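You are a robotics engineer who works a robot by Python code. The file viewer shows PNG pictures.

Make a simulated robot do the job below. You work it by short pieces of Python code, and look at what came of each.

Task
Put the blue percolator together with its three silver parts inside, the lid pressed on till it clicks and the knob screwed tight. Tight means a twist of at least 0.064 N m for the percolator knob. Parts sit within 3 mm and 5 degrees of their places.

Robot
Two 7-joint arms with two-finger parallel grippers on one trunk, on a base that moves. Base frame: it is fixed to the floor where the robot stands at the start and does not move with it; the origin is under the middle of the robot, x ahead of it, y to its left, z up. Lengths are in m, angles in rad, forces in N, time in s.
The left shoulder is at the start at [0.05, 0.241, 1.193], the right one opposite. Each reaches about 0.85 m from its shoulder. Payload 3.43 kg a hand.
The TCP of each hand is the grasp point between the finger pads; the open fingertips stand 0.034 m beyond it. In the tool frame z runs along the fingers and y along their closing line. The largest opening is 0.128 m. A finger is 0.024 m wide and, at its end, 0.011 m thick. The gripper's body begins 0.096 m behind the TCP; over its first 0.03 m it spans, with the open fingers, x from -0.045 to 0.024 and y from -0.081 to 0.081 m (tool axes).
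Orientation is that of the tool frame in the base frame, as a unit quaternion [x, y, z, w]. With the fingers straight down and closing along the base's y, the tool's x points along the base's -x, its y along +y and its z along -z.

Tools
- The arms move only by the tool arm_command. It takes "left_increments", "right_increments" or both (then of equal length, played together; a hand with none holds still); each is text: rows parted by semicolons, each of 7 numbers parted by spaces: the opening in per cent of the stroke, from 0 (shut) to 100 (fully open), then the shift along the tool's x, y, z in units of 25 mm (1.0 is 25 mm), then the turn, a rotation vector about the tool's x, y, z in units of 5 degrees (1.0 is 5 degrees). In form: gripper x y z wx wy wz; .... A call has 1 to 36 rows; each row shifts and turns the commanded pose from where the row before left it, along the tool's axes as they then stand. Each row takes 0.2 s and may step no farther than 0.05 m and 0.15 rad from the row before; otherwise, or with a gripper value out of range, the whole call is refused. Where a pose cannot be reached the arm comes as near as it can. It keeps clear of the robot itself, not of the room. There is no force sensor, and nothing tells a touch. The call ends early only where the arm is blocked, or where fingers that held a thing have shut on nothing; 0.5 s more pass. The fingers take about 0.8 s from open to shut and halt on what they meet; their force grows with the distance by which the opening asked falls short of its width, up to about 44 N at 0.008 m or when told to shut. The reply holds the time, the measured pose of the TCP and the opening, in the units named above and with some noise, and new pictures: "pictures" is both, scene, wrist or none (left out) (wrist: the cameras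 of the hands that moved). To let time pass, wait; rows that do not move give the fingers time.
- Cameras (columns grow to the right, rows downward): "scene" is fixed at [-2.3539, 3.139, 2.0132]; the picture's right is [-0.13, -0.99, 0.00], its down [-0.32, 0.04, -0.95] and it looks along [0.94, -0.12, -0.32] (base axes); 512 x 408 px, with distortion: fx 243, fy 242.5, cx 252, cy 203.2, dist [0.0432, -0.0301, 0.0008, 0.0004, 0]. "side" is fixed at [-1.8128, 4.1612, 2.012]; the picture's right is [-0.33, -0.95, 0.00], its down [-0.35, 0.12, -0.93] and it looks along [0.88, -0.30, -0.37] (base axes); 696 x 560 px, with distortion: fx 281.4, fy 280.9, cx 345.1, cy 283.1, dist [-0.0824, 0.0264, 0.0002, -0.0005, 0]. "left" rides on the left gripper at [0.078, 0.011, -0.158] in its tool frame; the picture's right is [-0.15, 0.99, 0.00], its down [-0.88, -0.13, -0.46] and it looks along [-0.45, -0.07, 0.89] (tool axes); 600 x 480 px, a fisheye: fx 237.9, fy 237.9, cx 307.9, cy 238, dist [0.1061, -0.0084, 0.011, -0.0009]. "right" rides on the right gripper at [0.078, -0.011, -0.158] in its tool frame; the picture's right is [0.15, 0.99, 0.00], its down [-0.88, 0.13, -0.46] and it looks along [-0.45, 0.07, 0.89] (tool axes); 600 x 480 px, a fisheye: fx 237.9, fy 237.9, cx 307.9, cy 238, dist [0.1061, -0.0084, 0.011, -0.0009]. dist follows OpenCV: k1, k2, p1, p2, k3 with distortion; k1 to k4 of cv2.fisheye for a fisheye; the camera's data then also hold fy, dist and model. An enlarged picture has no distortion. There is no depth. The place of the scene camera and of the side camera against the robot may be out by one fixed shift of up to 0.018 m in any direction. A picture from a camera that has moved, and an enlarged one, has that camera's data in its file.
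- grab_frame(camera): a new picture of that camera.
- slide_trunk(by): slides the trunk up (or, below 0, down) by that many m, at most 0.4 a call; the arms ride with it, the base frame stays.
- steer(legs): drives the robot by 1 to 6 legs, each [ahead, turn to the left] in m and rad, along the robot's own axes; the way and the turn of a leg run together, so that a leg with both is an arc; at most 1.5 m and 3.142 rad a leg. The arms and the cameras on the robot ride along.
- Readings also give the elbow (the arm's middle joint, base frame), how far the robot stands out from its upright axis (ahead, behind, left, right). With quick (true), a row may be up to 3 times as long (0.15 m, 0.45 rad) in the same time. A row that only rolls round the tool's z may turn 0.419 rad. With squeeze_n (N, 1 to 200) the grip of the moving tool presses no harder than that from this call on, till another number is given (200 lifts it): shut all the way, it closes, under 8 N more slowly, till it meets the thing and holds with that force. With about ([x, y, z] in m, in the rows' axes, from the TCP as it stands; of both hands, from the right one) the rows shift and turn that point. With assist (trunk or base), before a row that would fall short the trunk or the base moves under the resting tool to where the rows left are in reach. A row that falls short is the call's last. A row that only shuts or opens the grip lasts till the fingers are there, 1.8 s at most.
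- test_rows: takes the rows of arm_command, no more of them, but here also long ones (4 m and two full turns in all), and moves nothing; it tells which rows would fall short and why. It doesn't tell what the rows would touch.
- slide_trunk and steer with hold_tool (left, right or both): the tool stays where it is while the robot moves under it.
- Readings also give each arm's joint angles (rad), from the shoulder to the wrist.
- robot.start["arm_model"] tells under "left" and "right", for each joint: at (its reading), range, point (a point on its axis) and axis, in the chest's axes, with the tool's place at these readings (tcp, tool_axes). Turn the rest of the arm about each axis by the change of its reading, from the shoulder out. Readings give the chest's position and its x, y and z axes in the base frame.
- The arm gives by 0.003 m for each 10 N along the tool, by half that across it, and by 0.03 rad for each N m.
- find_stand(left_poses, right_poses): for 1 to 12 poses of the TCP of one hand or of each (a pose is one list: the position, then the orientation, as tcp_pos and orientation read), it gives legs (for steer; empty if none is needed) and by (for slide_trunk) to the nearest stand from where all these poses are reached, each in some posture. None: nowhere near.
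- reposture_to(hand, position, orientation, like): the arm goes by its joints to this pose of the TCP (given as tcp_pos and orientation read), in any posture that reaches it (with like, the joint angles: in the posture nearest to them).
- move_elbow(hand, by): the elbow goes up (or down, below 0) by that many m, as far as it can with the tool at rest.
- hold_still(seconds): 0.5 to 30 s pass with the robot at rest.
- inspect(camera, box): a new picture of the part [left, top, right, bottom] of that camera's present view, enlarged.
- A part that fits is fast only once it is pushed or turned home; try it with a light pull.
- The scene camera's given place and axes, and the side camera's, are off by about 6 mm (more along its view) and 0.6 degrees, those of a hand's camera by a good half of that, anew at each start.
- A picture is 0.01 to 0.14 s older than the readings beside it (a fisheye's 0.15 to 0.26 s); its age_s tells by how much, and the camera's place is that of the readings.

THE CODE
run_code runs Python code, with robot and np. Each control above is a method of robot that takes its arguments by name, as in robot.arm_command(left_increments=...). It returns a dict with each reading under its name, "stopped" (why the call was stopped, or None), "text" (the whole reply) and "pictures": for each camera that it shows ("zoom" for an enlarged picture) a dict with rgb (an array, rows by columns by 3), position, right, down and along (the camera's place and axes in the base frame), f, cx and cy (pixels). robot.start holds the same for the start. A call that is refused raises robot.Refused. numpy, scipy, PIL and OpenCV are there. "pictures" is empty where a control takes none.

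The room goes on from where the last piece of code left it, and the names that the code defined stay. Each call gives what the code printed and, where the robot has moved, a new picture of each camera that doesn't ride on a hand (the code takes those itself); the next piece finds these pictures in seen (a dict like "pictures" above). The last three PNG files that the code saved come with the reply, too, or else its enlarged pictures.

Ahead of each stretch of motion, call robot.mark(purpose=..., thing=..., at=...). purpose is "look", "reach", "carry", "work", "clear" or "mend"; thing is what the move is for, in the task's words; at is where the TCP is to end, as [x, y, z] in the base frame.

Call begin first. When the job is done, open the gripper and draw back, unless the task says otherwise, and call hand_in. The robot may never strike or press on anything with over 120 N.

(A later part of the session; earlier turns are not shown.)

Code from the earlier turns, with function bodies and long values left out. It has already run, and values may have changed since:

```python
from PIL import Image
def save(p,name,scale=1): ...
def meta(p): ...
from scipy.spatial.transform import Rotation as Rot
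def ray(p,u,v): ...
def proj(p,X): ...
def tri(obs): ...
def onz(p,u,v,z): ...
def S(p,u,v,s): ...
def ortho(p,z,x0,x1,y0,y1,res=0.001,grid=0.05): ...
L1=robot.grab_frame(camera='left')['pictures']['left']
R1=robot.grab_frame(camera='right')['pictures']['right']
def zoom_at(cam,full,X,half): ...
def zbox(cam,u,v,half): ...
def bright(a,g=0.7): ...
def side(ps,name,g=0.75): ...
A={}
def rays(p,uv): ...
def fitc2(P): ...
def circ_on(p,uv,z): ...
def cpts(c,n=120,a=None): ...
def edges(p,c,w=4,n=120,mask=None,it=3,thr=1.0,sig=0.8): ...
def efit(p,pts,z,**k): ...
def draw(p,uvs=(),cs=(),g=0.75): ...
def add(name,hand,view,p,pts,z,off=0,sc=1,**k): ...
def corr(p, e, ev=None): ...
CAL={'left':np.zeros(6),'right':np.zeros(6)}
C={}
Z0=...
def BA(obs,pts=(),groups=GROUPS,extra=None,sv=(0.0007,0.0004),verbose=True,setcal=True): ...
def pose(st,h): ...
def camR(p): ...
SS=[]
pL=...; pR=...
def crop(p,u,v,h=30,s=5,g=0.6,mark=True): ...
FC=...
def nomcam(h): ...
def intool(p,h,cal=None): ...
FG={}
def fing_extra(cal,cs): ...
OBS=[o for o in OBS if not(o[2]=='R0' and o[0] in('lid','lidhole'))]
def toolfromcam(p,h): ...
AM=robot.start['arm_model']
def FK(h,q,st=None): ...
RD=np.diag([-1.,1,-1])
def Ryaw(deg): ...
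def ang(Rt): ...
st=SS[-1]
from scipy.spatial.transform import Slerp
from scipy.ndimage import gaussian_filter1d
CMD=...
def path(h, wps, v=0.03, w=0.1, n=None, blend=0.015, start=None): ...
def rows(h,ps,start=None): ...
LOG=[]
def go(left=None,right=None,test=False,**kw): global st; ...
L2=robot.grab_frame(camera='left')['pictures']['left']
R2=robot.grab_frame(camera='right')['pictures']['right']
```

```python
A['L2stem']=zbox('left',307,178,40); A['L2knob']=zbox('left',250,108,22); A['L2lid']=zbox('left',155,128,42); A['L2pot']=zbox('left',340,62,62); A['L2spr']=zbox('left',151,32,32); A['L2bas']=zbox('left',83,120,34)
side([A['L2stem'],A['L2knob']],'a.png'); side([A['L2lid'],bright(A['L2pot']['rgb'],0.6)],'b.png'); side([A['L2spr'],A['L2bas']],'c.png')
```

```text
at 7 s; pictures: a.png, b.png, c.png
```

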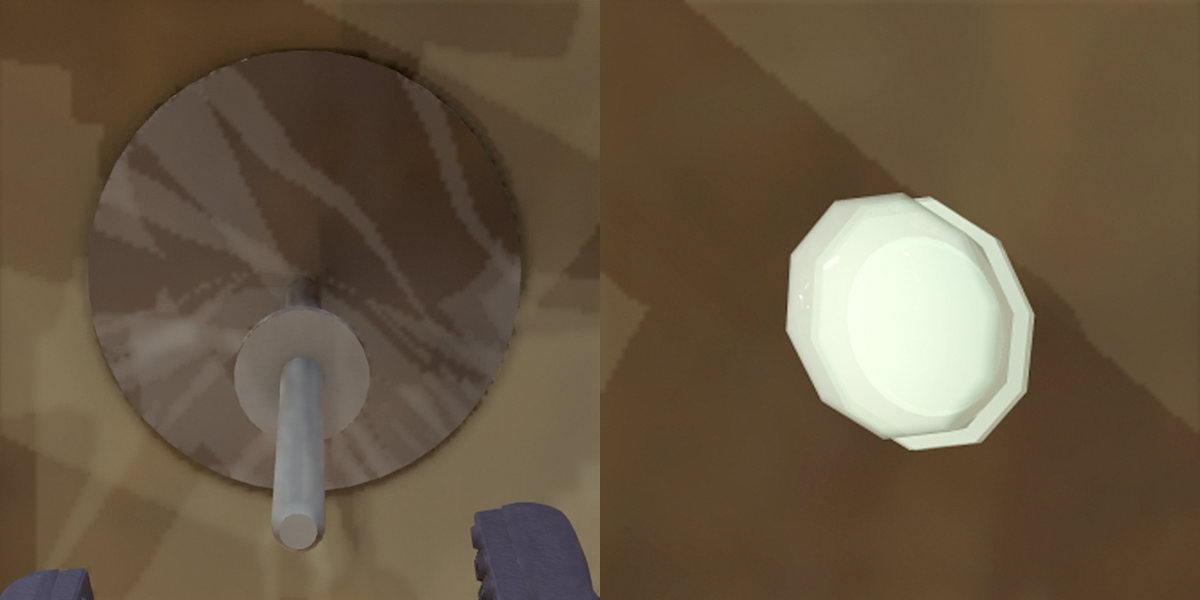

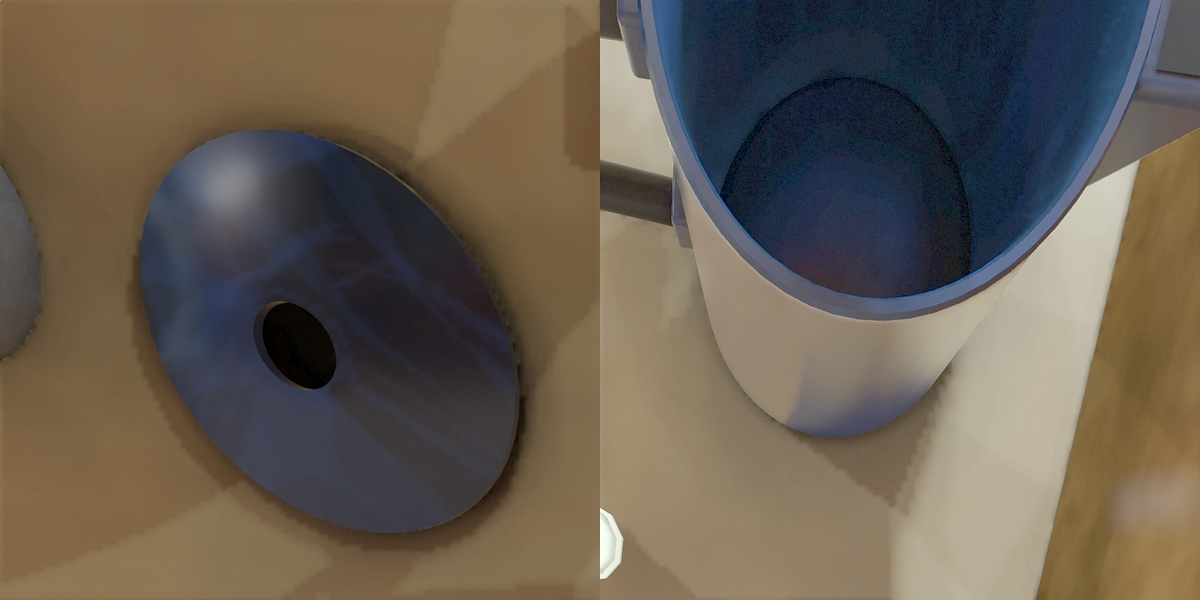

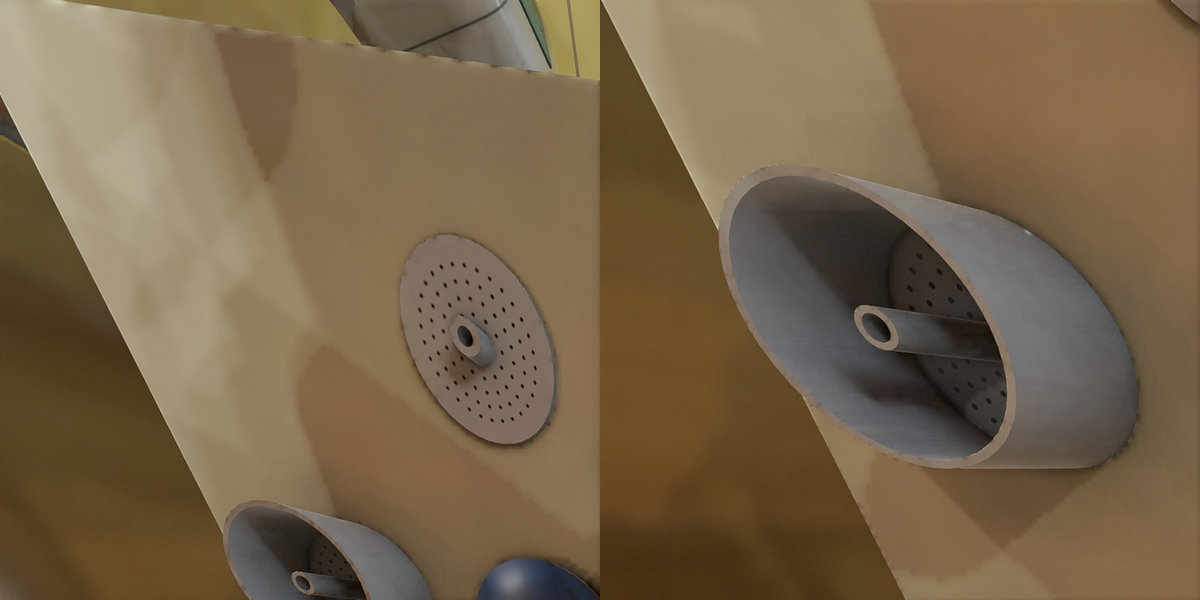

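```python
Z0.update(tip=0.96,potfloor=0.803,potbase=0.8)
GROUPS=[['potrim','potin','potfloor','potbase'],['spr','hub','hubin'],['basrim','tube','tubein'],['lid','lidhole'],['foot','collar','tip']]
add('foot','left','L2',A['L2stem'],[(89,265),(305,51),(521,265),(250,483),(400,467)],0.801,w=3,mask=lambda u,v: not(265<u<335 and v>400))
add('collar','left','L2',A['L2stem'],[(235,375),(302,309),(370,375),(265,431),(340,431)],0.882,w=3,mask=lambda u,v: not(270<u<330 and v>400))
add('tip','left','L2',A['L2stem'],[(279,531),(298,513),(317,531),(298,549)],0.96,w=2.5)
add('lid','left','L2',A['L2lid'],[(140,265),(260,130),(519,385),(390,532),(430,205),(230,455)],0.807,w=3)
add('lidhole','left','L2',A['L2lid'],[(254,335),(280,301),(336,355),(310,390)],0.826,w=2.5)
add('potin','left','L2',A['L2pot'],[(652,20),(690,150),(765,255),(880,297),(1000,256),(1090,162),(1147,20)],0.962,off=600,w=3,n=240)
add('potrim','left','L2',A['L2pot'],[(645,50),(680,165),(765,280),(880,320),(980,292),(1085,185)],0.961,off=600,w=3,n=240)
add('spr','left','L2',A['L2spr'],[(400,290),(445,235),(554,375),(515,444),(520,285),(440,392)],0.801,w=2.5)
add('hubin','left','L2',A['L2spr'],[(457,332),(462,325),(473,340),(468,347)],0.812,w=2)
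add('basrim','left','L2',A['L2bas'],[(719,240),(785,165),(1016,390),(950,468),(935,230),(800,393)],0.848,off=600,w=3)
add('tubein','left','L2',A['L2bas'],[(861,322),(870,314),(890,333),(881,342)],0.847,off=600,w=2)
add('potbase','left','L2',A['L2pot'],[(730,375),(780,423),(835,437),(890,421),(930,387)],0.80,off=600,w=3,n=240,mask=lambda u,v:v>385)
add('potbase','left','L1',A['Lpot'],[(190,150),(240,98),(300,83),(360,98),(390,122)],0.80,w=3,n=240,mask=lambda u,v:v<125)
add('potfloor','left','L2',A['L2pot'],[(735,165),(780,103),(845,77),(920,115),(970,220)],0.803,off=600,w=3,n=240,thr=0.2,sig=1.5,mask=lambda u,v:v<170)
_=BA(OBS,groups=GROUPS,extra=fing_extra,sv=(0.001,0.0005),verbose=2); print(FG)
print(_[1])
```

```text
foot L2 [0.8354 0.1211 0.801  0.0509] 103 sd 0.11 mm
collar L2 [0.8359 0.121  0.882  0.013 ] 90 sd 0.10 mm
tip L2 [0.8385 0.1205 0.96   0.0029] 114 sd 0.05 mm
lid L2 [ 0.7065 -0.1299  0.807   0.062 ] 103 sd 0.36 mm
lidhole L2 [ 0.7064 -0.13    0.826   0.0129] 105 sd 0.09 mm
potin L2 [0.6297 0.1826 0.962  0.0573] 106 sd 0.17 mm
potrim L2 [0.6312 0.182  0.961  0.0601] 100 sd 0.12 mm
spr L2 [ 0.5308 -0.0956  0.801   0.0479] 115 sd 0.19 mm
hubin L2 [ 0.5307 -0.0956  0.812   0.0046] 61 sd 0.00 mm
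basrim L2 [ 0.646  -0.2661  0.848   0.0469] 112 sd 0.13 mm
tubein L2 [ 0.646  -0.2661  0.847   0.0046] 120 sd 0.08 mm
potbase L2 [0.6305 0.1824 0.8    0.0597] 64 sd 0.12 mm
potbase L1 [0.6313 0.1837 0.8    0.0596] 65 sd 0.09 mm
potfloor L2 [0.6314 0.1821 0.803  0.0559] 76 sd 0.12 mm
cost 367.5322532991325
   potrim L1 rms 0.18 mm;   potrim R1 rms 0.29 mm;   potin L1 rms 0.08 mm;   potin R1 rms 0.21 mm;   spr L1 rms 0.08 mm;   spr R1 rms 0.06 mm;   spr R0 rms 0.25 mm;   hub L1 rms 0.08 mm;   hub R1 rms 0.06 mm;   hubin L1 rms 0.05 mm;   hubin R1 rms 0.08 mm;   basrim L1 rms 0.12 mm;   basrim R1 rms 0.08 mm;   tube L1 rms 0.09 mm;   tube R1 rms 0.06 mm;   tubein L1 rms 0.09 mm;   tubein R1 rms 0.05 mm;   lid R1 rms 0.17 mm;   lidhole R1 rms 0.06 mm;   foot L1 rms 0.11 mm;   foot R1 rms 0.15 mm;   collar R1 rms 0.68 mm;   foot L2 rms 0.12 mm;   collar L2 rms 0.34 mm;   tip L2 rms 0.03 mm;   lid L2 rms 0.35 mm;   lidhole L2 rms 0.07 mm;   potin L2 rms 0.24 mm;   potrim L2 rms 0.22 mm;   spr L2 rms 0.17 mm;   hubin L2 rms 0.12 mm;   basrim L2 rms 0.11 mm;   tubein L2 rms 0.07 mm;   potbase L2 rms 0.07 mm;   potbase L1 rms 0.09 mm;   potfloor L2 rms 0.08 mm;
left [ 0.0018 -0.0017  0.0014  0.0022 -0.0032 -0.0023] +- [0.0008 0.0009 0.0009 0.0002 0.0006 0.0014]
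right [ 0.0012 -0.0049 -0.0044  0.0008  0.0003  0.0018] +- [0.001  0.001  0.001  0.0003 0.0006 0.0014]
basrim [ 0.6405 -0.2643  0.8474  0.047 ] +- [0.0007 0.0005 0.0015 0.0001]
collar [0.8316 0.1234 0.8818 0.0134] +- [0.0008 0.0004 0.0015 0.    ]
foot [0.8314 0.1234 0.8001 0.0511] +- [0.0008 0.0004 0.0016 0.0001]
hub [ 0.5253 -0.0929  0.8118  0.009 ] +- [0.0007 0.0004 0.0015 0.    ]
hubin [ 0.5254 -0.0929  0.8117  0.0047] +- [0.0007 0.0004 0.0015 0.    ]
lid [ 0.7016 -0.1276  0.8069  0.0618] +- [0.0007 0.0004 0.0015 0.0001]
lidhole [ 0.7015 -0.1276  0.8257  0.013 ] +- [0.0007 0.0004 0.0015 0.    ]
potbase [0.6266 0.1851 0.8018 0.0596] +- [0.0007 0.0004 0.0018 0.0002]
potfloor [0.6266 0.1851 0.8017 0.056 ] +- [0.0007 0.0004 0.0019 0.0004]
potin [0.6265 0.1852 0.963  0.0568] +- [0.0007 0.0004 0.0015 0.0001]
potrim [0.6266 0.1851 0.9613 0.0606] +- [0.0007 0.0004 0.0015 0.0001]
spr [ 0.5254 -0.0929  0.8006  0.0481] +- [0.0007 0.0004 0.0015 0.0001]
tip [0.8314 0.1234 0.9683 0.0028] +- [0.0008 0.0004 0.0015 0.    ]
tube [ 0.6405 -0.2643  0.8464  0.0071] +- [0.0007 0.0005 0.0015 0.    ]
tubein [ 0.6405 -0.2643  0.8464  0.0046] +- [0.0007 0.0005 0.0015 0.    ]
{'g': array([0.0117, 0.0643, 0.0337])}
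{'L1': array([ 0.0005, -0.0006, -0.0006,  0.0003,  0.0007, -0.0004]), 'L2': array([-0.0007,  0.0005,  0.0007, -0.0002, -0.0004,  0.0002]), 'R0': array([-0.0002, -0.0004,  0.    , -0.0002,  0.0001, -0.    ]), 'R1': array([ 0.0006,  0.0001, -0.0006,  0.0001, -0.0004,  0.0002])}
at 7 s; pictures: none, as the robot has not moved
```

```python
OBS=[o for o in OBS if not(o[2]=='R1' and o[0]=='collar')]
_=BA(OBS,groups=GROUPS,extra=fing_extra,sv=(0.001,0.0005),verbose=0); print(C['tip'],C['collar'],C['potin'])
robot.mark(purpose='reach',thing='percolator stem (silver part)',at=[0.8314,0.1234,0.962])
ps=path('left',[([0.8316,0.1235,0.962],None,22)],v=0.025)
ps+=[(ps[-1][0],ps[-1][1],0.)]
go(left=ps,squeeze_n=25)
L3=robot.grab_frame(camera='left')['pictures']['left']
A['L3']=zbox('left',307,235,70); A['R3']=zbox('right',378,280,35)
side([A['L3'],A['R3']],'a.png')
```

```text
[0.831  0.1235 0.9695 0.0028] [0.831  0.1235 0.8846 0.0129] [0.6265 0.1853 0.9632 0.0569]
t 9.6 left cmd [0.8316 0.1235 0.962 ] read-cmd mm [-1.1 -0.7 -0.1] fk-cmd [ 0.2 -0.3  0.6] ang [ 0.11  0.11 -0.34] w 0.0068 
    elbow [0.5652, 0.267, 1.2053] q [1.62, 0.063, -1.695, 0.675, -1.445, 1.531, -2.585] chest [0.2187, 0.0048, 1.1944]
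at 10 s; pictures: scene, side, a.png
```

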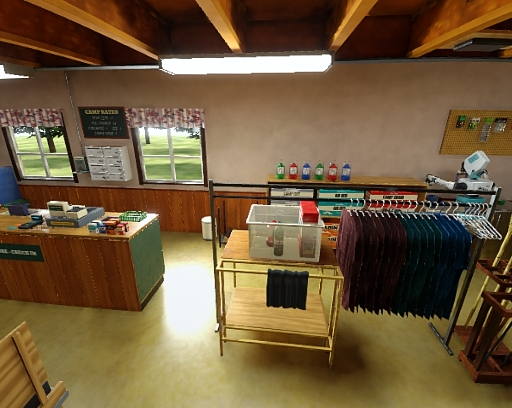

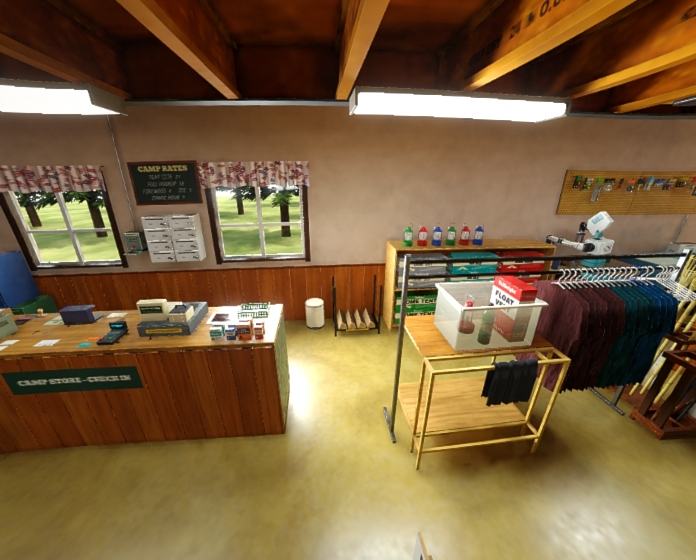

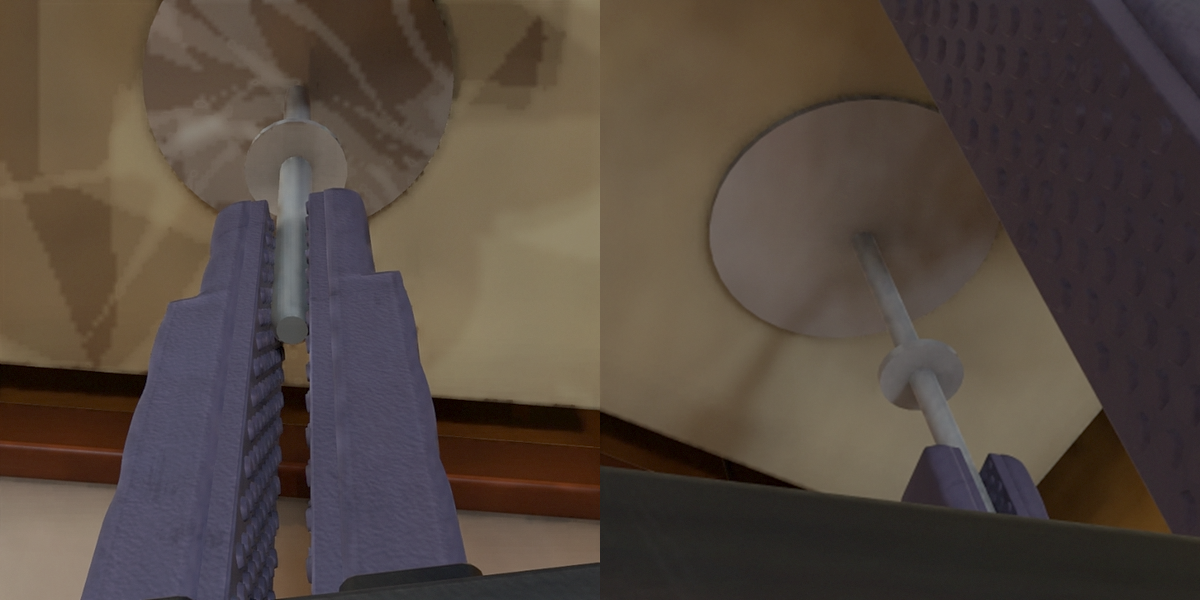

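```python
robot.mark(purpose='carry',thing='percolator stem (silver part)',at=[0.6265,0.1853,0.966])
ps=path('left',[([0.828,0.124,1.02],None,None),([0.785,0.137,1.156],None,None),([0.6265,0.1853,1.152],None,None)],v=0.03,blend=0.02)
for p_ in ps: print(p_[0],round(np.hypot(p_[0][0]-.6265,p_[0][1]-.1853)-0.112,3),round(p_[0][2]-0.164-0.963,3))
go(left=ps)
L4=robot.grab_frame(camera='left')['pictures']['left']
A['L4']=zbox('left',307,195,70); A['R4']=zbox('right',445,245,55)
side([A['L4'],A['R4']],'a.png')
```

```text
[0.831  0.1236 0.9714] 0.102 -0.156
[0.8297 0.1238 0.9902] 0.1 -0.137
[0.8264 0.1246 1.018 ] 0.097 -0.109
[0.8198 0.1265 1.0452] 0.09 -0.082
[0.8115 0.129  1.0721] 0.081 -0.055
[0.8031 0.1315 1.0989] 0.073 -0.028
[0.7943 0.1342 1.1252] 0.063 -0.002
[0.782  0.1379 1.1464] 0.051 0.019
[0.7608 0.1444 1.1544] 0.028 0.027
[0.7345 0.1524 1.1547] 0.001 0.028
[0.7075 0.1606 1.154 ] -0.027 0.027
[0.6805 0.1688 1.1534] -0.056 0.026
[0.6535 0.1771 1.1527] -0.084 0.026
[0.6355 0.1826 1.1522] -0.103 0.025
[0.6265 0.1853 1.152 ] -0.112 0.025
t 13.1 left cmd [0.6265 0.1853 1.152 ] read-cmd mm [ 1.  -1.1  1.5] fk-cmd [-0.7 -0.6 -0.6] ang [ 0.11  0.11 -0.23] w 0.0068 
    elbow [0.4779, 0.4356, 1.3103] q [2.03, 0.654, -1.529, 1.742, -1.145, 1.815, -2.046] chest [0.219, 0.0055, 1.1916]
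at 13 s; pictures: scene, side, a.png
```

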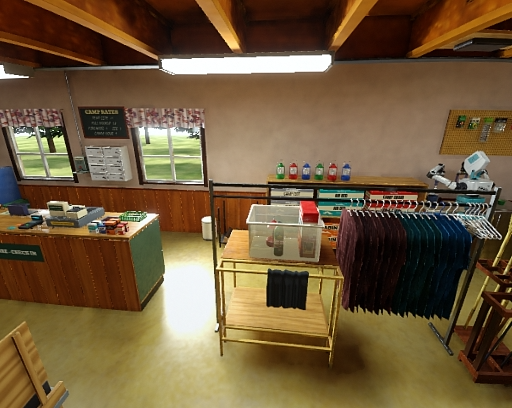

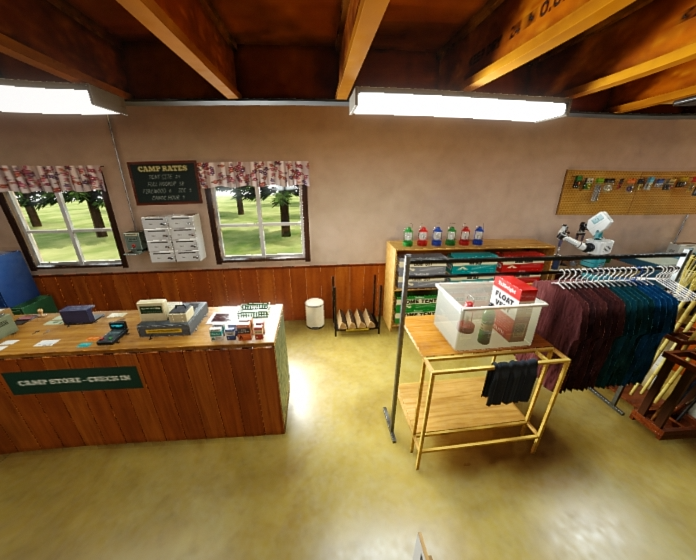

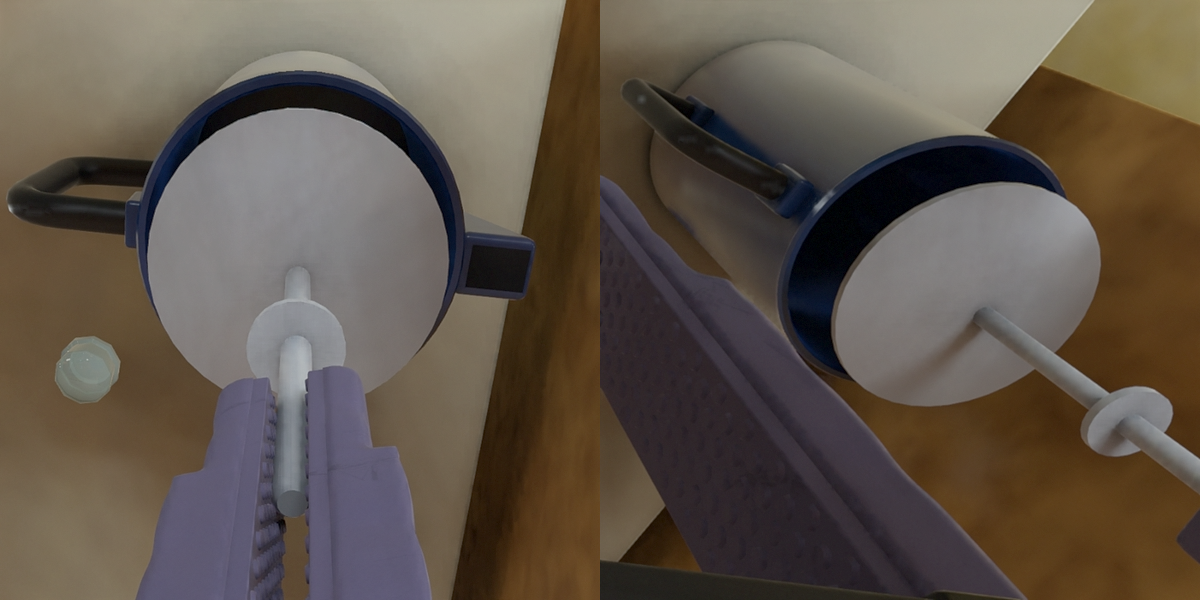

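```python
Z0.update(foot4=0.99,collar4=1.074,tip4=1.16)
add('potin','left','L4',A['L4'],[(147,235),(190,140),(300,84),(400,120),(456,230)],0.963,w=3,n=200,mask=lambda u,v:v<215)
add('potrim','left','L4',A['L4'],[(137,255),(185,122),(300,71),(400,105),(464,215)],0.961,w=3,n=200,mask=lambda u,v:v<190)
add('foot4','left','L4',A['L4'],[(147,260),(190,155),(300,108),(410,160),(450,260),(405,362)],0.99,w=3,mask=lambda u,v:v<370)
add('collar4','left','L4',A['L4'],[(247,347),(296,299),(345,347),(258,378)],1.074,w=2.5,mask=lambda u,v:v<365)
add('tip4','left','L4',A['L4'],[(278,503),(292,491),(306,503),(292,516)],1.16,w=2)
add('potin','right','R4',A['R4'],[(788,300),(835,210),(960,146),(1020,154),(800,348)],0.963,off=600,w=3,n=200,mask=lambda u,v:v<180 or u<228 or u+v<500)
add('foot4','right','R4',A['R4'],[(836,325),(890,230),(1010,184),(1101,262),(1040,365),(920,406)],0.99,off=600,w=2.5)
_=BA(OBS,groups=GROUPS,extra=lambda cal,cs:np.r_[fing_extra(cal,cs),(cs['foot4'][3]-cs['foot'][3])/5e-5,(cs['collar4'][2]-cs['foot4'][2]-cs['collar'][2]+cs['foot'][2])/1e-4,(cs['tip4'][2]-cs['foot4'][2]-cs['tip'][2]+cs['foot'][2])/1e-4],sv=(0.001,0.0005),verbose=1); print(_[1])
```

```text
potin L4 [0.6269 0.1856 0.963  0.055 ] 68 sd 0.21 mm
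potrim L4 [0.6282 0.1841 0.961  0.0602] 70 sd 0.09 mm
foot4 L4 [0.6283 0.1835 0.99   0.0511] 90 sd 0.12 mm
collar4 L4 [0.6277 0.1838 1.074  0.013 ] 66 sd 0.10 mm
tip4 L4 [0.6281 0.1839 1.16   0.0028] 109 sd 0.12 mm
potin R4 [0.6289 0.1939 0.963  0.0604] 45 sd 0.47 mm
foot4 R4 [0.6276 0.1918 0.99   0.0521] 101 sd 0.12 mm
cost 753.0602552921565
left [ 0.0027 -0.0009  0.001   0.0019 -0.0028 -0.0025] +- [0.0008 0.0008 0.0009 0.0002 0.0006 0.0014]
right [-0.0004 -0.0034 -0.0046  0.0005 -0.0001  0.0033] +- [0.0009 0.0009 0.001  0.0002 0.0006 0.0014]
basrim [ 0.6406 -0.2644  0.848   0.047 ] +- [0.0007 0.0005 0.0015 0.0001]
collar [0.8312 0.1238 0.8853 0.0129] +- [0.0007 0.0004 0.0015 0.    ]
collar4 [0.6251 0.1849 1.0751 0.013 ] +- [0.0007 0.0003 0.0015 0.0001]
foot [0.8312 0.1238 0.8011 0.0511] +- [0.0007 0.0004 0.0015 0.0001]
foot4 [0.6254 0.1846 0.991  0.051 ] +- [0.0006 0.0003 0.0014 0.0001]
hub [ 0.5251 -0.0931  0.8123  0.0091] +- [0.0006 0.0003 0.0015 0.    ]
hubin [ 0.5251 -0.0931  0.8123  0.0047] +- [0.0006 0.0003 0.0015 0.    ]
lid [ 0.7016 -0.1276  0.8075  0.0619] +- [0.0006 0.0004 0.0015 0.0001]
lidhole [ 0.7015 -0.1276  0.8263  0.013 ] +- [0.0006 0.0004 0.0015 0.    ]
potbase [0.6263 0.1855 0.8026 0.0598] +- [0.0007 0.0003 0.0017 0.0002]
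potfloor [0.6263 0.1855 0.8028 0.0559] +- [0.0007 0.0003 0.0018 0.0004]
potin [0.6263 0.1856 0.9636 0.0572] +- [0.0006 0.0003 0.0014 0.0001]
potrim [0.6263 0.1854 0.9619 0.0608] +- [0.0006 0.0003 0.0014 0.0001]
spr [ 0.5251 -0.093   0.8012  0.0481] +- [0.0006 0.0003 0.0015 0.0001]
tip [0.8312 0.1237 0.9705 0.0028] +- [0.0007 0.0004 0.0015 0.    ]
tip4 [0.6263 0.1851 1.1603 0.0028] +- [0.0007 0.0004 0.0015 0.    ]
tube [ 0.6406 -0.2644  0.8471  0.0071] +- [0.0007 0.0005 0.0015 0.    ]
tubein [ 0.6406 -0.2644  0.847   0.0046] +- [0.0007 0.0005 0.0015 0.    ]
{'L1': array([-0.001 , -0.0002, -0.0009,  0.    ,  0.0001, -0.0017]), 'L2': array([ 0.0002,  0.0004,  0.001 ,  0.0001,  0.0003, -0.0003]), 'L4': array([-0.0006, -0.0009, -0.0002, -0.0008,  0.0015, -0.    ]), 'R0': array([ 0.0002, -0.001 , -0.    , -0.0004, -0.0002, -0.0003]), 'R1': array([ 0.0011,  0.0007, -0.001 , -0.0007, -0.0003, -0.0023]), 'R4': array([-0.0002,  0.0008,  0.0003,  0.0019, -0.0011,  0.0047])}
at 13 s; pictures: none, as the robot has not moved
```

```python
OBS=[o for o in OBS if not(o[2] in('R4','L4') and o[0]=='potin')]
OBS=[(o[0],o[1],o[2],o[3],o[4]) for o in OBS]
def auto(name,hand,view,p,c=None,key=None,**k):
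    c=C[name] if c is None else c
    uv=proj(corr(p,CAL[hand]),cpts(c,24))
    return add(key or name,hand,view,p,uv,c[2],**k)
R4f=robot.grab_frame(camera='right')['pictures']['right']
A['R4spr']=zbox('right',325,141,35);A['R4lid']=zbox('right',294,212,35)
auto('spr','right','R4',A['R4spr'],w=7); auto('lid','right','R4',A['R4lid'],w=7)
ex4=lambda cal,cs:np.r_[fing_extra(cal,cs),(cs['foot4'][3]-cs['foot'][3])/5e-5,(cs['collar4'][2]-cs['foot4'][2]-cs['collar'][2]+cs['foot'][2])/1e-4,(cs['tip4'][2]-cs['foot4'][2]-cs['tip'][2]+cs['foot'][2])/1e-4]
_=BA(OBS,groups=GROUPS,extra=ex4,sv=(0.001,0.0005),verbose=1); print(_[1])
```

```text
spr R4 [ 0.5235 -0.0903  0.8012  0.0483] 118 sd 0.07 mm
lid R4 [ 0.7007 -0.1256  0.8075  0.0621] 114 sd 0.20 mm
cost 209.73096081987322
left [ 0.0019 -0.0015  0.0011  0.0021 -0.0031 -0.0024] +- [0.0008 0.0008 0.0009 0.0002 0.0006 0.0014]
right [ 0.0005 -0.0037 -0.0051  0.0006  0.0001  0.0022] +- [0.0009 0.0009 0.0009 0.0002 0.0006 0.0014]
basrim [ 0.6402 -0.2637  0.8479  0.047 ] +- [0.0007 0.0005 0.0015 0.0001]
collar [0.8307 0.1239 0.8845 0.0129] +- [0.0007 0.0004 0.0015 0.    ]
collar4 [0.6249 0.1855 1.0757 0.0129] +- [0.0007 0.0003 0.0015 0.0001]
foot [0.8307 0.1239 0.8007 0.051 ] +- [0.0007 0.0004 0.0015 0.0001]
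foot4 [0.6255 0.185  0.9919 0.051 ] +- [0.0006 0.0003 0.0014 0.0001]
hub [ 0.5249 -0.0925  0.8122  0.009 ] +- [0.0006 0.0003 0.0015 0.    ]
hubin [ 0.5249 -0.0925  0.8121  0.0047] +- [0.0006 0.0003 0.0015 0.    ]
lid [ 0.7012 -0.1271  0.8074  0.0618] +- [0.0006 0.0004 0.0015 0.0001]
lidhole [ 0.701  -0.1271  0.8261  0.0129] +- [0.0006 0.0004 0.0015 0.    ]
potbase [0.6261 0.1856 0.8018 0.0595] +- [0.0007 0.0003 0.0017 0.0002]
potfloor [0.6261 0.1856 0.8023 0.056 ] +- [0.0007 0.0003 0.0018 0.0004]
potin [0.626  0.1856 0.9632 0.0569] +- [0.0006 0.0003 0.0014 0.0001]
potrim [0.6261 0.1855 0.9614 0.0606] +- [0.0006 0.0003 0.0014 0.0001]
spr [ 0.5249 -0.0925  0.801   0.048 ] +- [0.0006 0.0003 0.0015 0.0001]
tip [0.8307 0.1239 0.9696 0.0028] +- [0.0007 0.0004 0.0015 0.    ]
tip4 [0.6259 0.1856 1.1608 0.0028] +- [0.0007 0.0004 0.0015 0.    ]
tube [ 0.6402 -0.2637  0.8469  0.0071] +- [0.0007 0.0005 0.0015 0.    ]
tubein [ 0.6402 -0.2637  0.8469  0.0046] +- [0.0007 0.0005 0.0015 0.    ]
{'L1': array([ 0.0003, -0.0003, -0.0009,  0.0004,  0.0002, -0.0007]), 'L2': array([ 0.0004,  0.0007,  0.001 ,  0.0001, -0.0004, -0.    ]), 'L4': array([-0.0015, -0.0005, -0.0001, -0.0004,  0.0013,  0.    ]), 'R0': array([ 0.0001, -0.0004, -0.    , -0.0002, -0.0001, -0.0001]), 'R1': array([ 0.0009,  0.    , -0.0006,  0.0004, -0.0006, -0.0003]), 'R4': array([-0.0002,  0.0003, -0.0004, -0.    , -0.0003,  0.0012])}
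at 13 s; pictures: 069_zoom.png, 070_zoom.png
```

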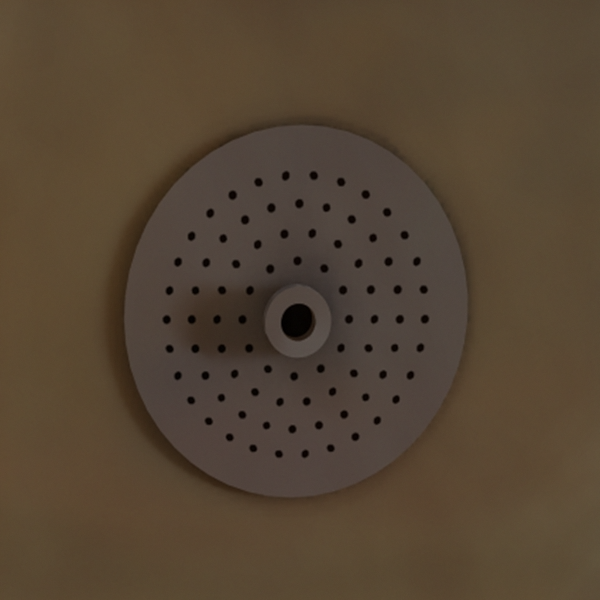

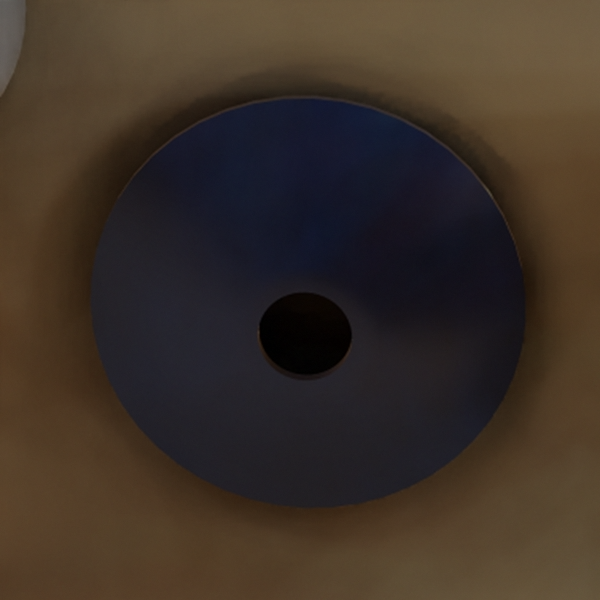

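```python
print('shelf corner',tri([S(L1,822,428,1.6),S(R1,959,436,1.6)]))
ps=path('left',[([0.6271,0.1858,0.9648],None,None)],v=0.022)
go(left=ps)
L5=robot.grab_frame(camera='left')['pictures']['left']
A['L5']=zbox('left',307,225,110); A['R5']=zbox('right',450,240,50)
side([A['L5'],A['R5']],'a.png',0.6)
print(FK('left',st['left_joint angles'],st)[2])
```

```text
shelf corner (array([0.5616, 0.3697, 1.1454]), array([0.0043, 0.0043]))
t 15.6 left cmd [0.6271 0.1858 0.9648] read-cmd mm [-0.3  0.1  1. ] fk-cmd [-0.2 -0.1 -0.2] ang [0.11 0.11 0.11] w 0.0068 
    elbow [0.4888, 0.4527, 1.2254] q [1.716, 0.723, -1.716, 1.944, -1.485, 1.485, -1.983] chest [0.2186, 0.0054, 1.1916]
[[0.2591 0.1845 1.1916]
 [0.2557 0.2488 1.1916]
 [0.3213 0.3139 1.2018]
 [0.4886 0.4518 1.2245]
 [0.5454 0.3722 1.218 ]
 [0.6273 0.1861 1.2006]
 [0.6271 0.186  1.1456]]
at 16 s; pictures: scene, side, a.png
```

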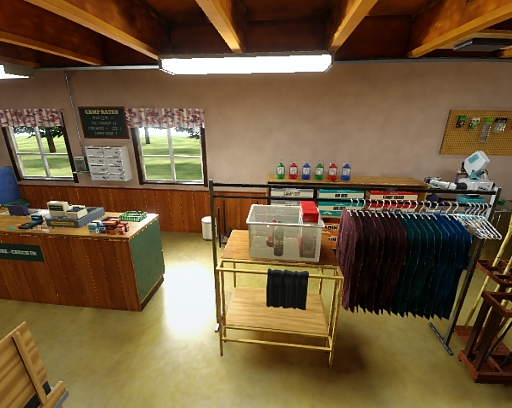

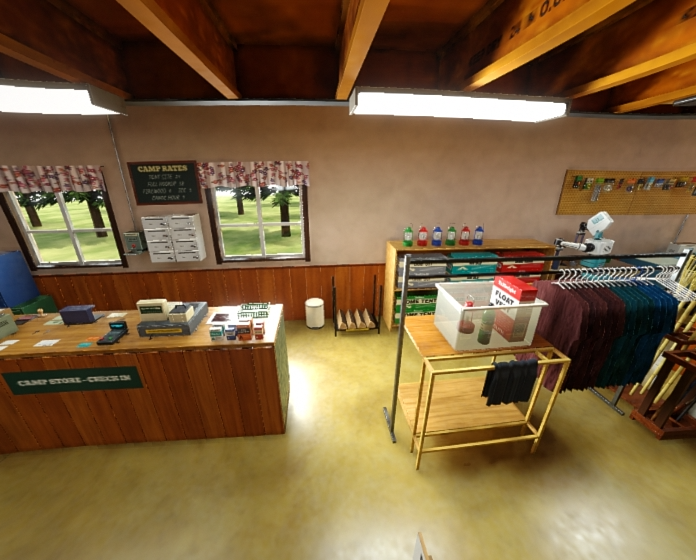

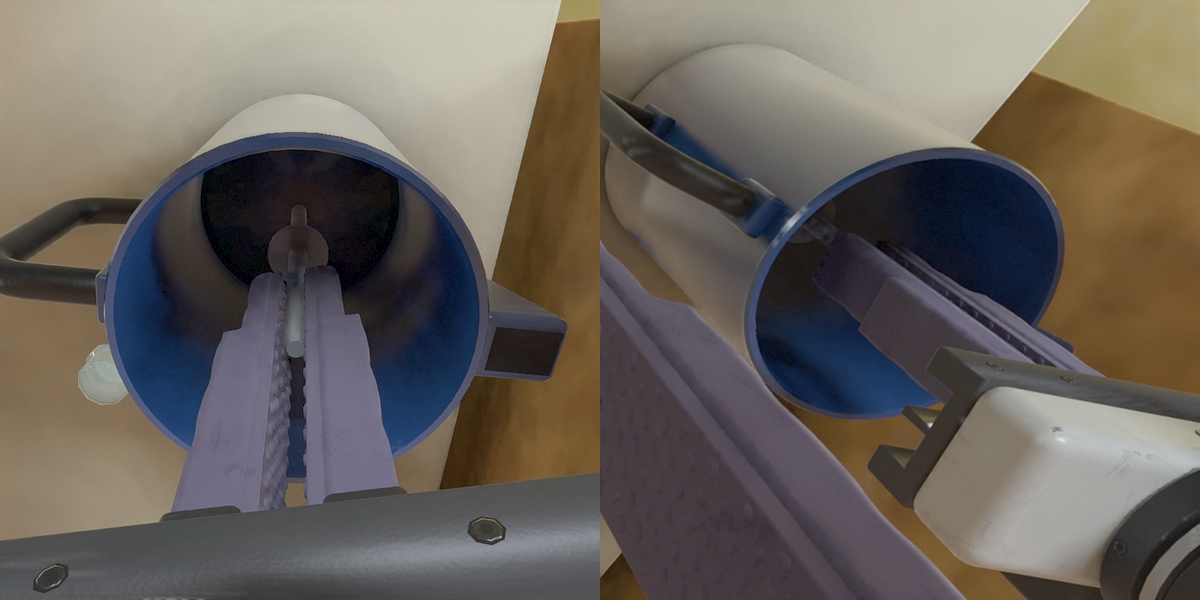

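```python
def fit_r(p,hand,uv,r,z0):
    q=corr(p,CAL[hand]); c=circ_on(q,uv,z0); o=q['position']; k=r/c[3]
    return np.r_[o+(c[:3]-o)*k,r]
nf=lambda u,v: not(170<u<410 and v>400)
uv=add('potin','left','L5',A['L5'],[(114,310),(160,207),(300,149),(430,199),(480,305),(440,408),(160,421)],0.963,w=3,n=200,mask=nf)
print('pot',fit_r(A['L5'],'left',uv,C['potin'][3],0.963))
A['L5b']=zbox('left',307,210,55)
Image.fromarray(np.concatenate([draw(A['L5'],[uv],g=.6),bright(A['L5b']['rgb'],.6)],1)).save('a.png')
```

```text
potin L5 [0.6312 0.1836 0.963  0.0568] 122 sd 0.07 mm
pot [0.6275 0.186  0.9634 0.0569]
at 16 s; pictures: a.png
```

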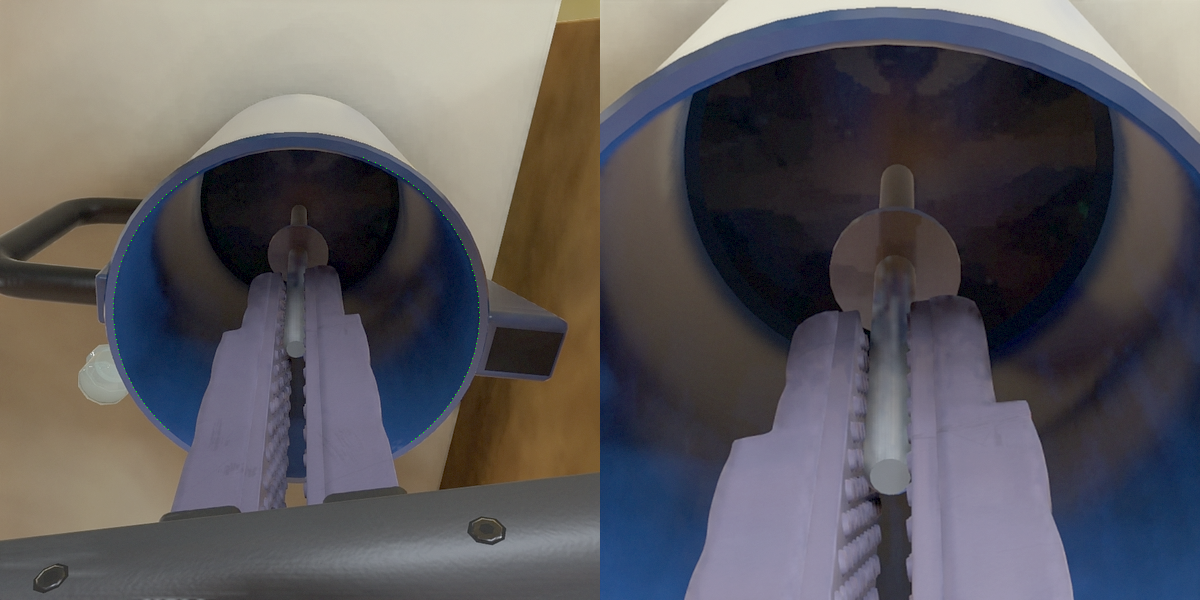

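```python
p=A['L5b']
uv,c,sd=efit(p,np.array([(830,270),(895,209),(961,270),(842,305)])-[600,0],0.888,w=3,mask=lambda u,v:v<295)
print('collar',fit_r(p,'left',uv,0.01295,0), circ_on(corr(p,CAL['left']),uv,0.8885))
uv,c,sd=efit(p,np.array([(871,476),(889,459),(907,476),(889,492)])-[600,0],0.973,w=2)
print('tip',circ_on(corr(p,CAL['left']),uv,0.9736))
print('tip in tool now',onz(intool(p,'left'),*uv.mean(0),-0.0085))
o=[o for o in OBS if o[0]=='tip4'][0]; print('tip in tool before',circ_on(intool(o[3],'left'),o[4],-0.0085),circ_on(intool(p,'left'),uv,-0.0085))
print(toolfromcam(p,'left')[0],ang(toolfromcam(p,'left')[1]))
```

```text
collar [0.6252 0.1863 0.8907 0.0129] [0.6259 0.1862 0.8885 0.0131]
tip [0.627  0.1861 0.9736 0.0028]
tip in tool now [ 0.0022 -0.0006 -0.0085]
tip in tool before [ 0.0023 -0.     -0.0085  0.0028] [ 0.0022 -0.     -0.0085  0.0028]
[0.6288 0.1862 0.9658] [0.1291 0.121  0.0044]
at 16 s; pictures: none, as the robot has not moved
```

```python
c=CMD['left']; s0=[c[0],c[1],20.]
psL=[tuple(s0)]+path('left',[([0.6271,0.1858,1.05],None,None),([0.47,0.31,1.13],Ryaw(30),None)],v=0.035,blend=0.015,start=s0)
psR=path('right',[([0.6402,-0.2637,0.96],Ryaw(0),24),([0.6402,-0.2637,0.905],None,None)],v=0.035,blend=0.025)
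for p_ in psL: print(p_[0])
go(left=psL,right=psR,test=True)
```

```text
[0.6271 0.1858 0.9648]
[0.6271 0.1858 0.9759]
[0.6271 0.1858 0.9982]
[0.6265 0.1863 1.0312]
[0.6152 0.1952 1.0548]
[0.5918 0.2137 1.068 ]
[0.5674 0.233  1.0804]
[0.5431 0.2522 1.0928]
[0.5187 0.2715 1.1052]
[0.4944 0.2907 1.1176]
[0.4781 0.3036 1.1259]
[0.47 0.31 1.13]
every row is in reach
at 16 s; pictures: scene, side
```

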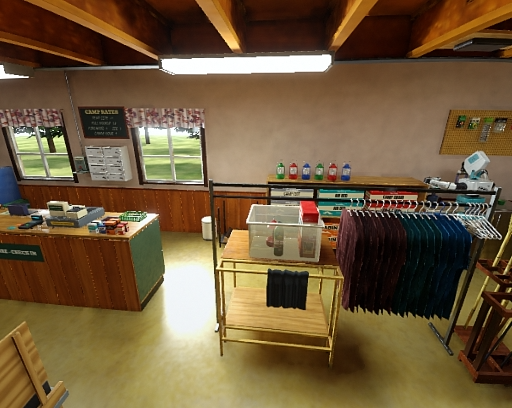

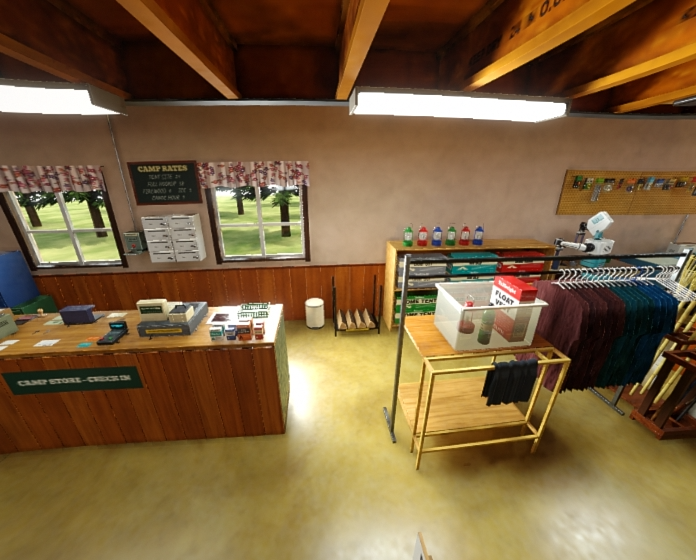

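```python
robot.mark(purpose='clear',thing='percolator stem (silver part)',at=[0.47,0.31,1.13])
go(left=psL)
L6=robot.grab_frame(camera='left')['pictures']['left']; R6=robot.grab_frame(camera='right')['pictures']['right']
save(L6,'l.png',1.6)
PC=np.array([0.6265,0.1857,0.963])
A['L6']=zoom_at('left',L6,PC,48); A['R6']=zoom_at('right',R6,PC,36); A['R6spr']=zbox('right',325,141,35);A['R6lid']=zbox('right',294,212,35)
A['L6tip']=zoom_at('left',L6,PC,15); A['R6tip']=zoom_at('right',R6,PC,15)
side([A['L6'],A['R6']],'a.png',0.6); side([A['L6tip'],A['R6tip']],'b.png',0.6)
```

```text
t 18.8 left cmd [0.47 0.31 1.13] read-cmd mm [0.2 0.1 1. ] fk-cmd [-0.3 -0.1 -0.5] ang [29.91 -0.23 -0.41] w 0.0259 
    elbow [0.3239, 0.5465, 1.2513] q [2.171, 1.306, -1.487, 2.313, -0.977, 1.922, -1.545] chest [0.2187, 0.0055, 1.1916]
at 19 s; pictures: scene, side, l.png, a.png, b.png
```

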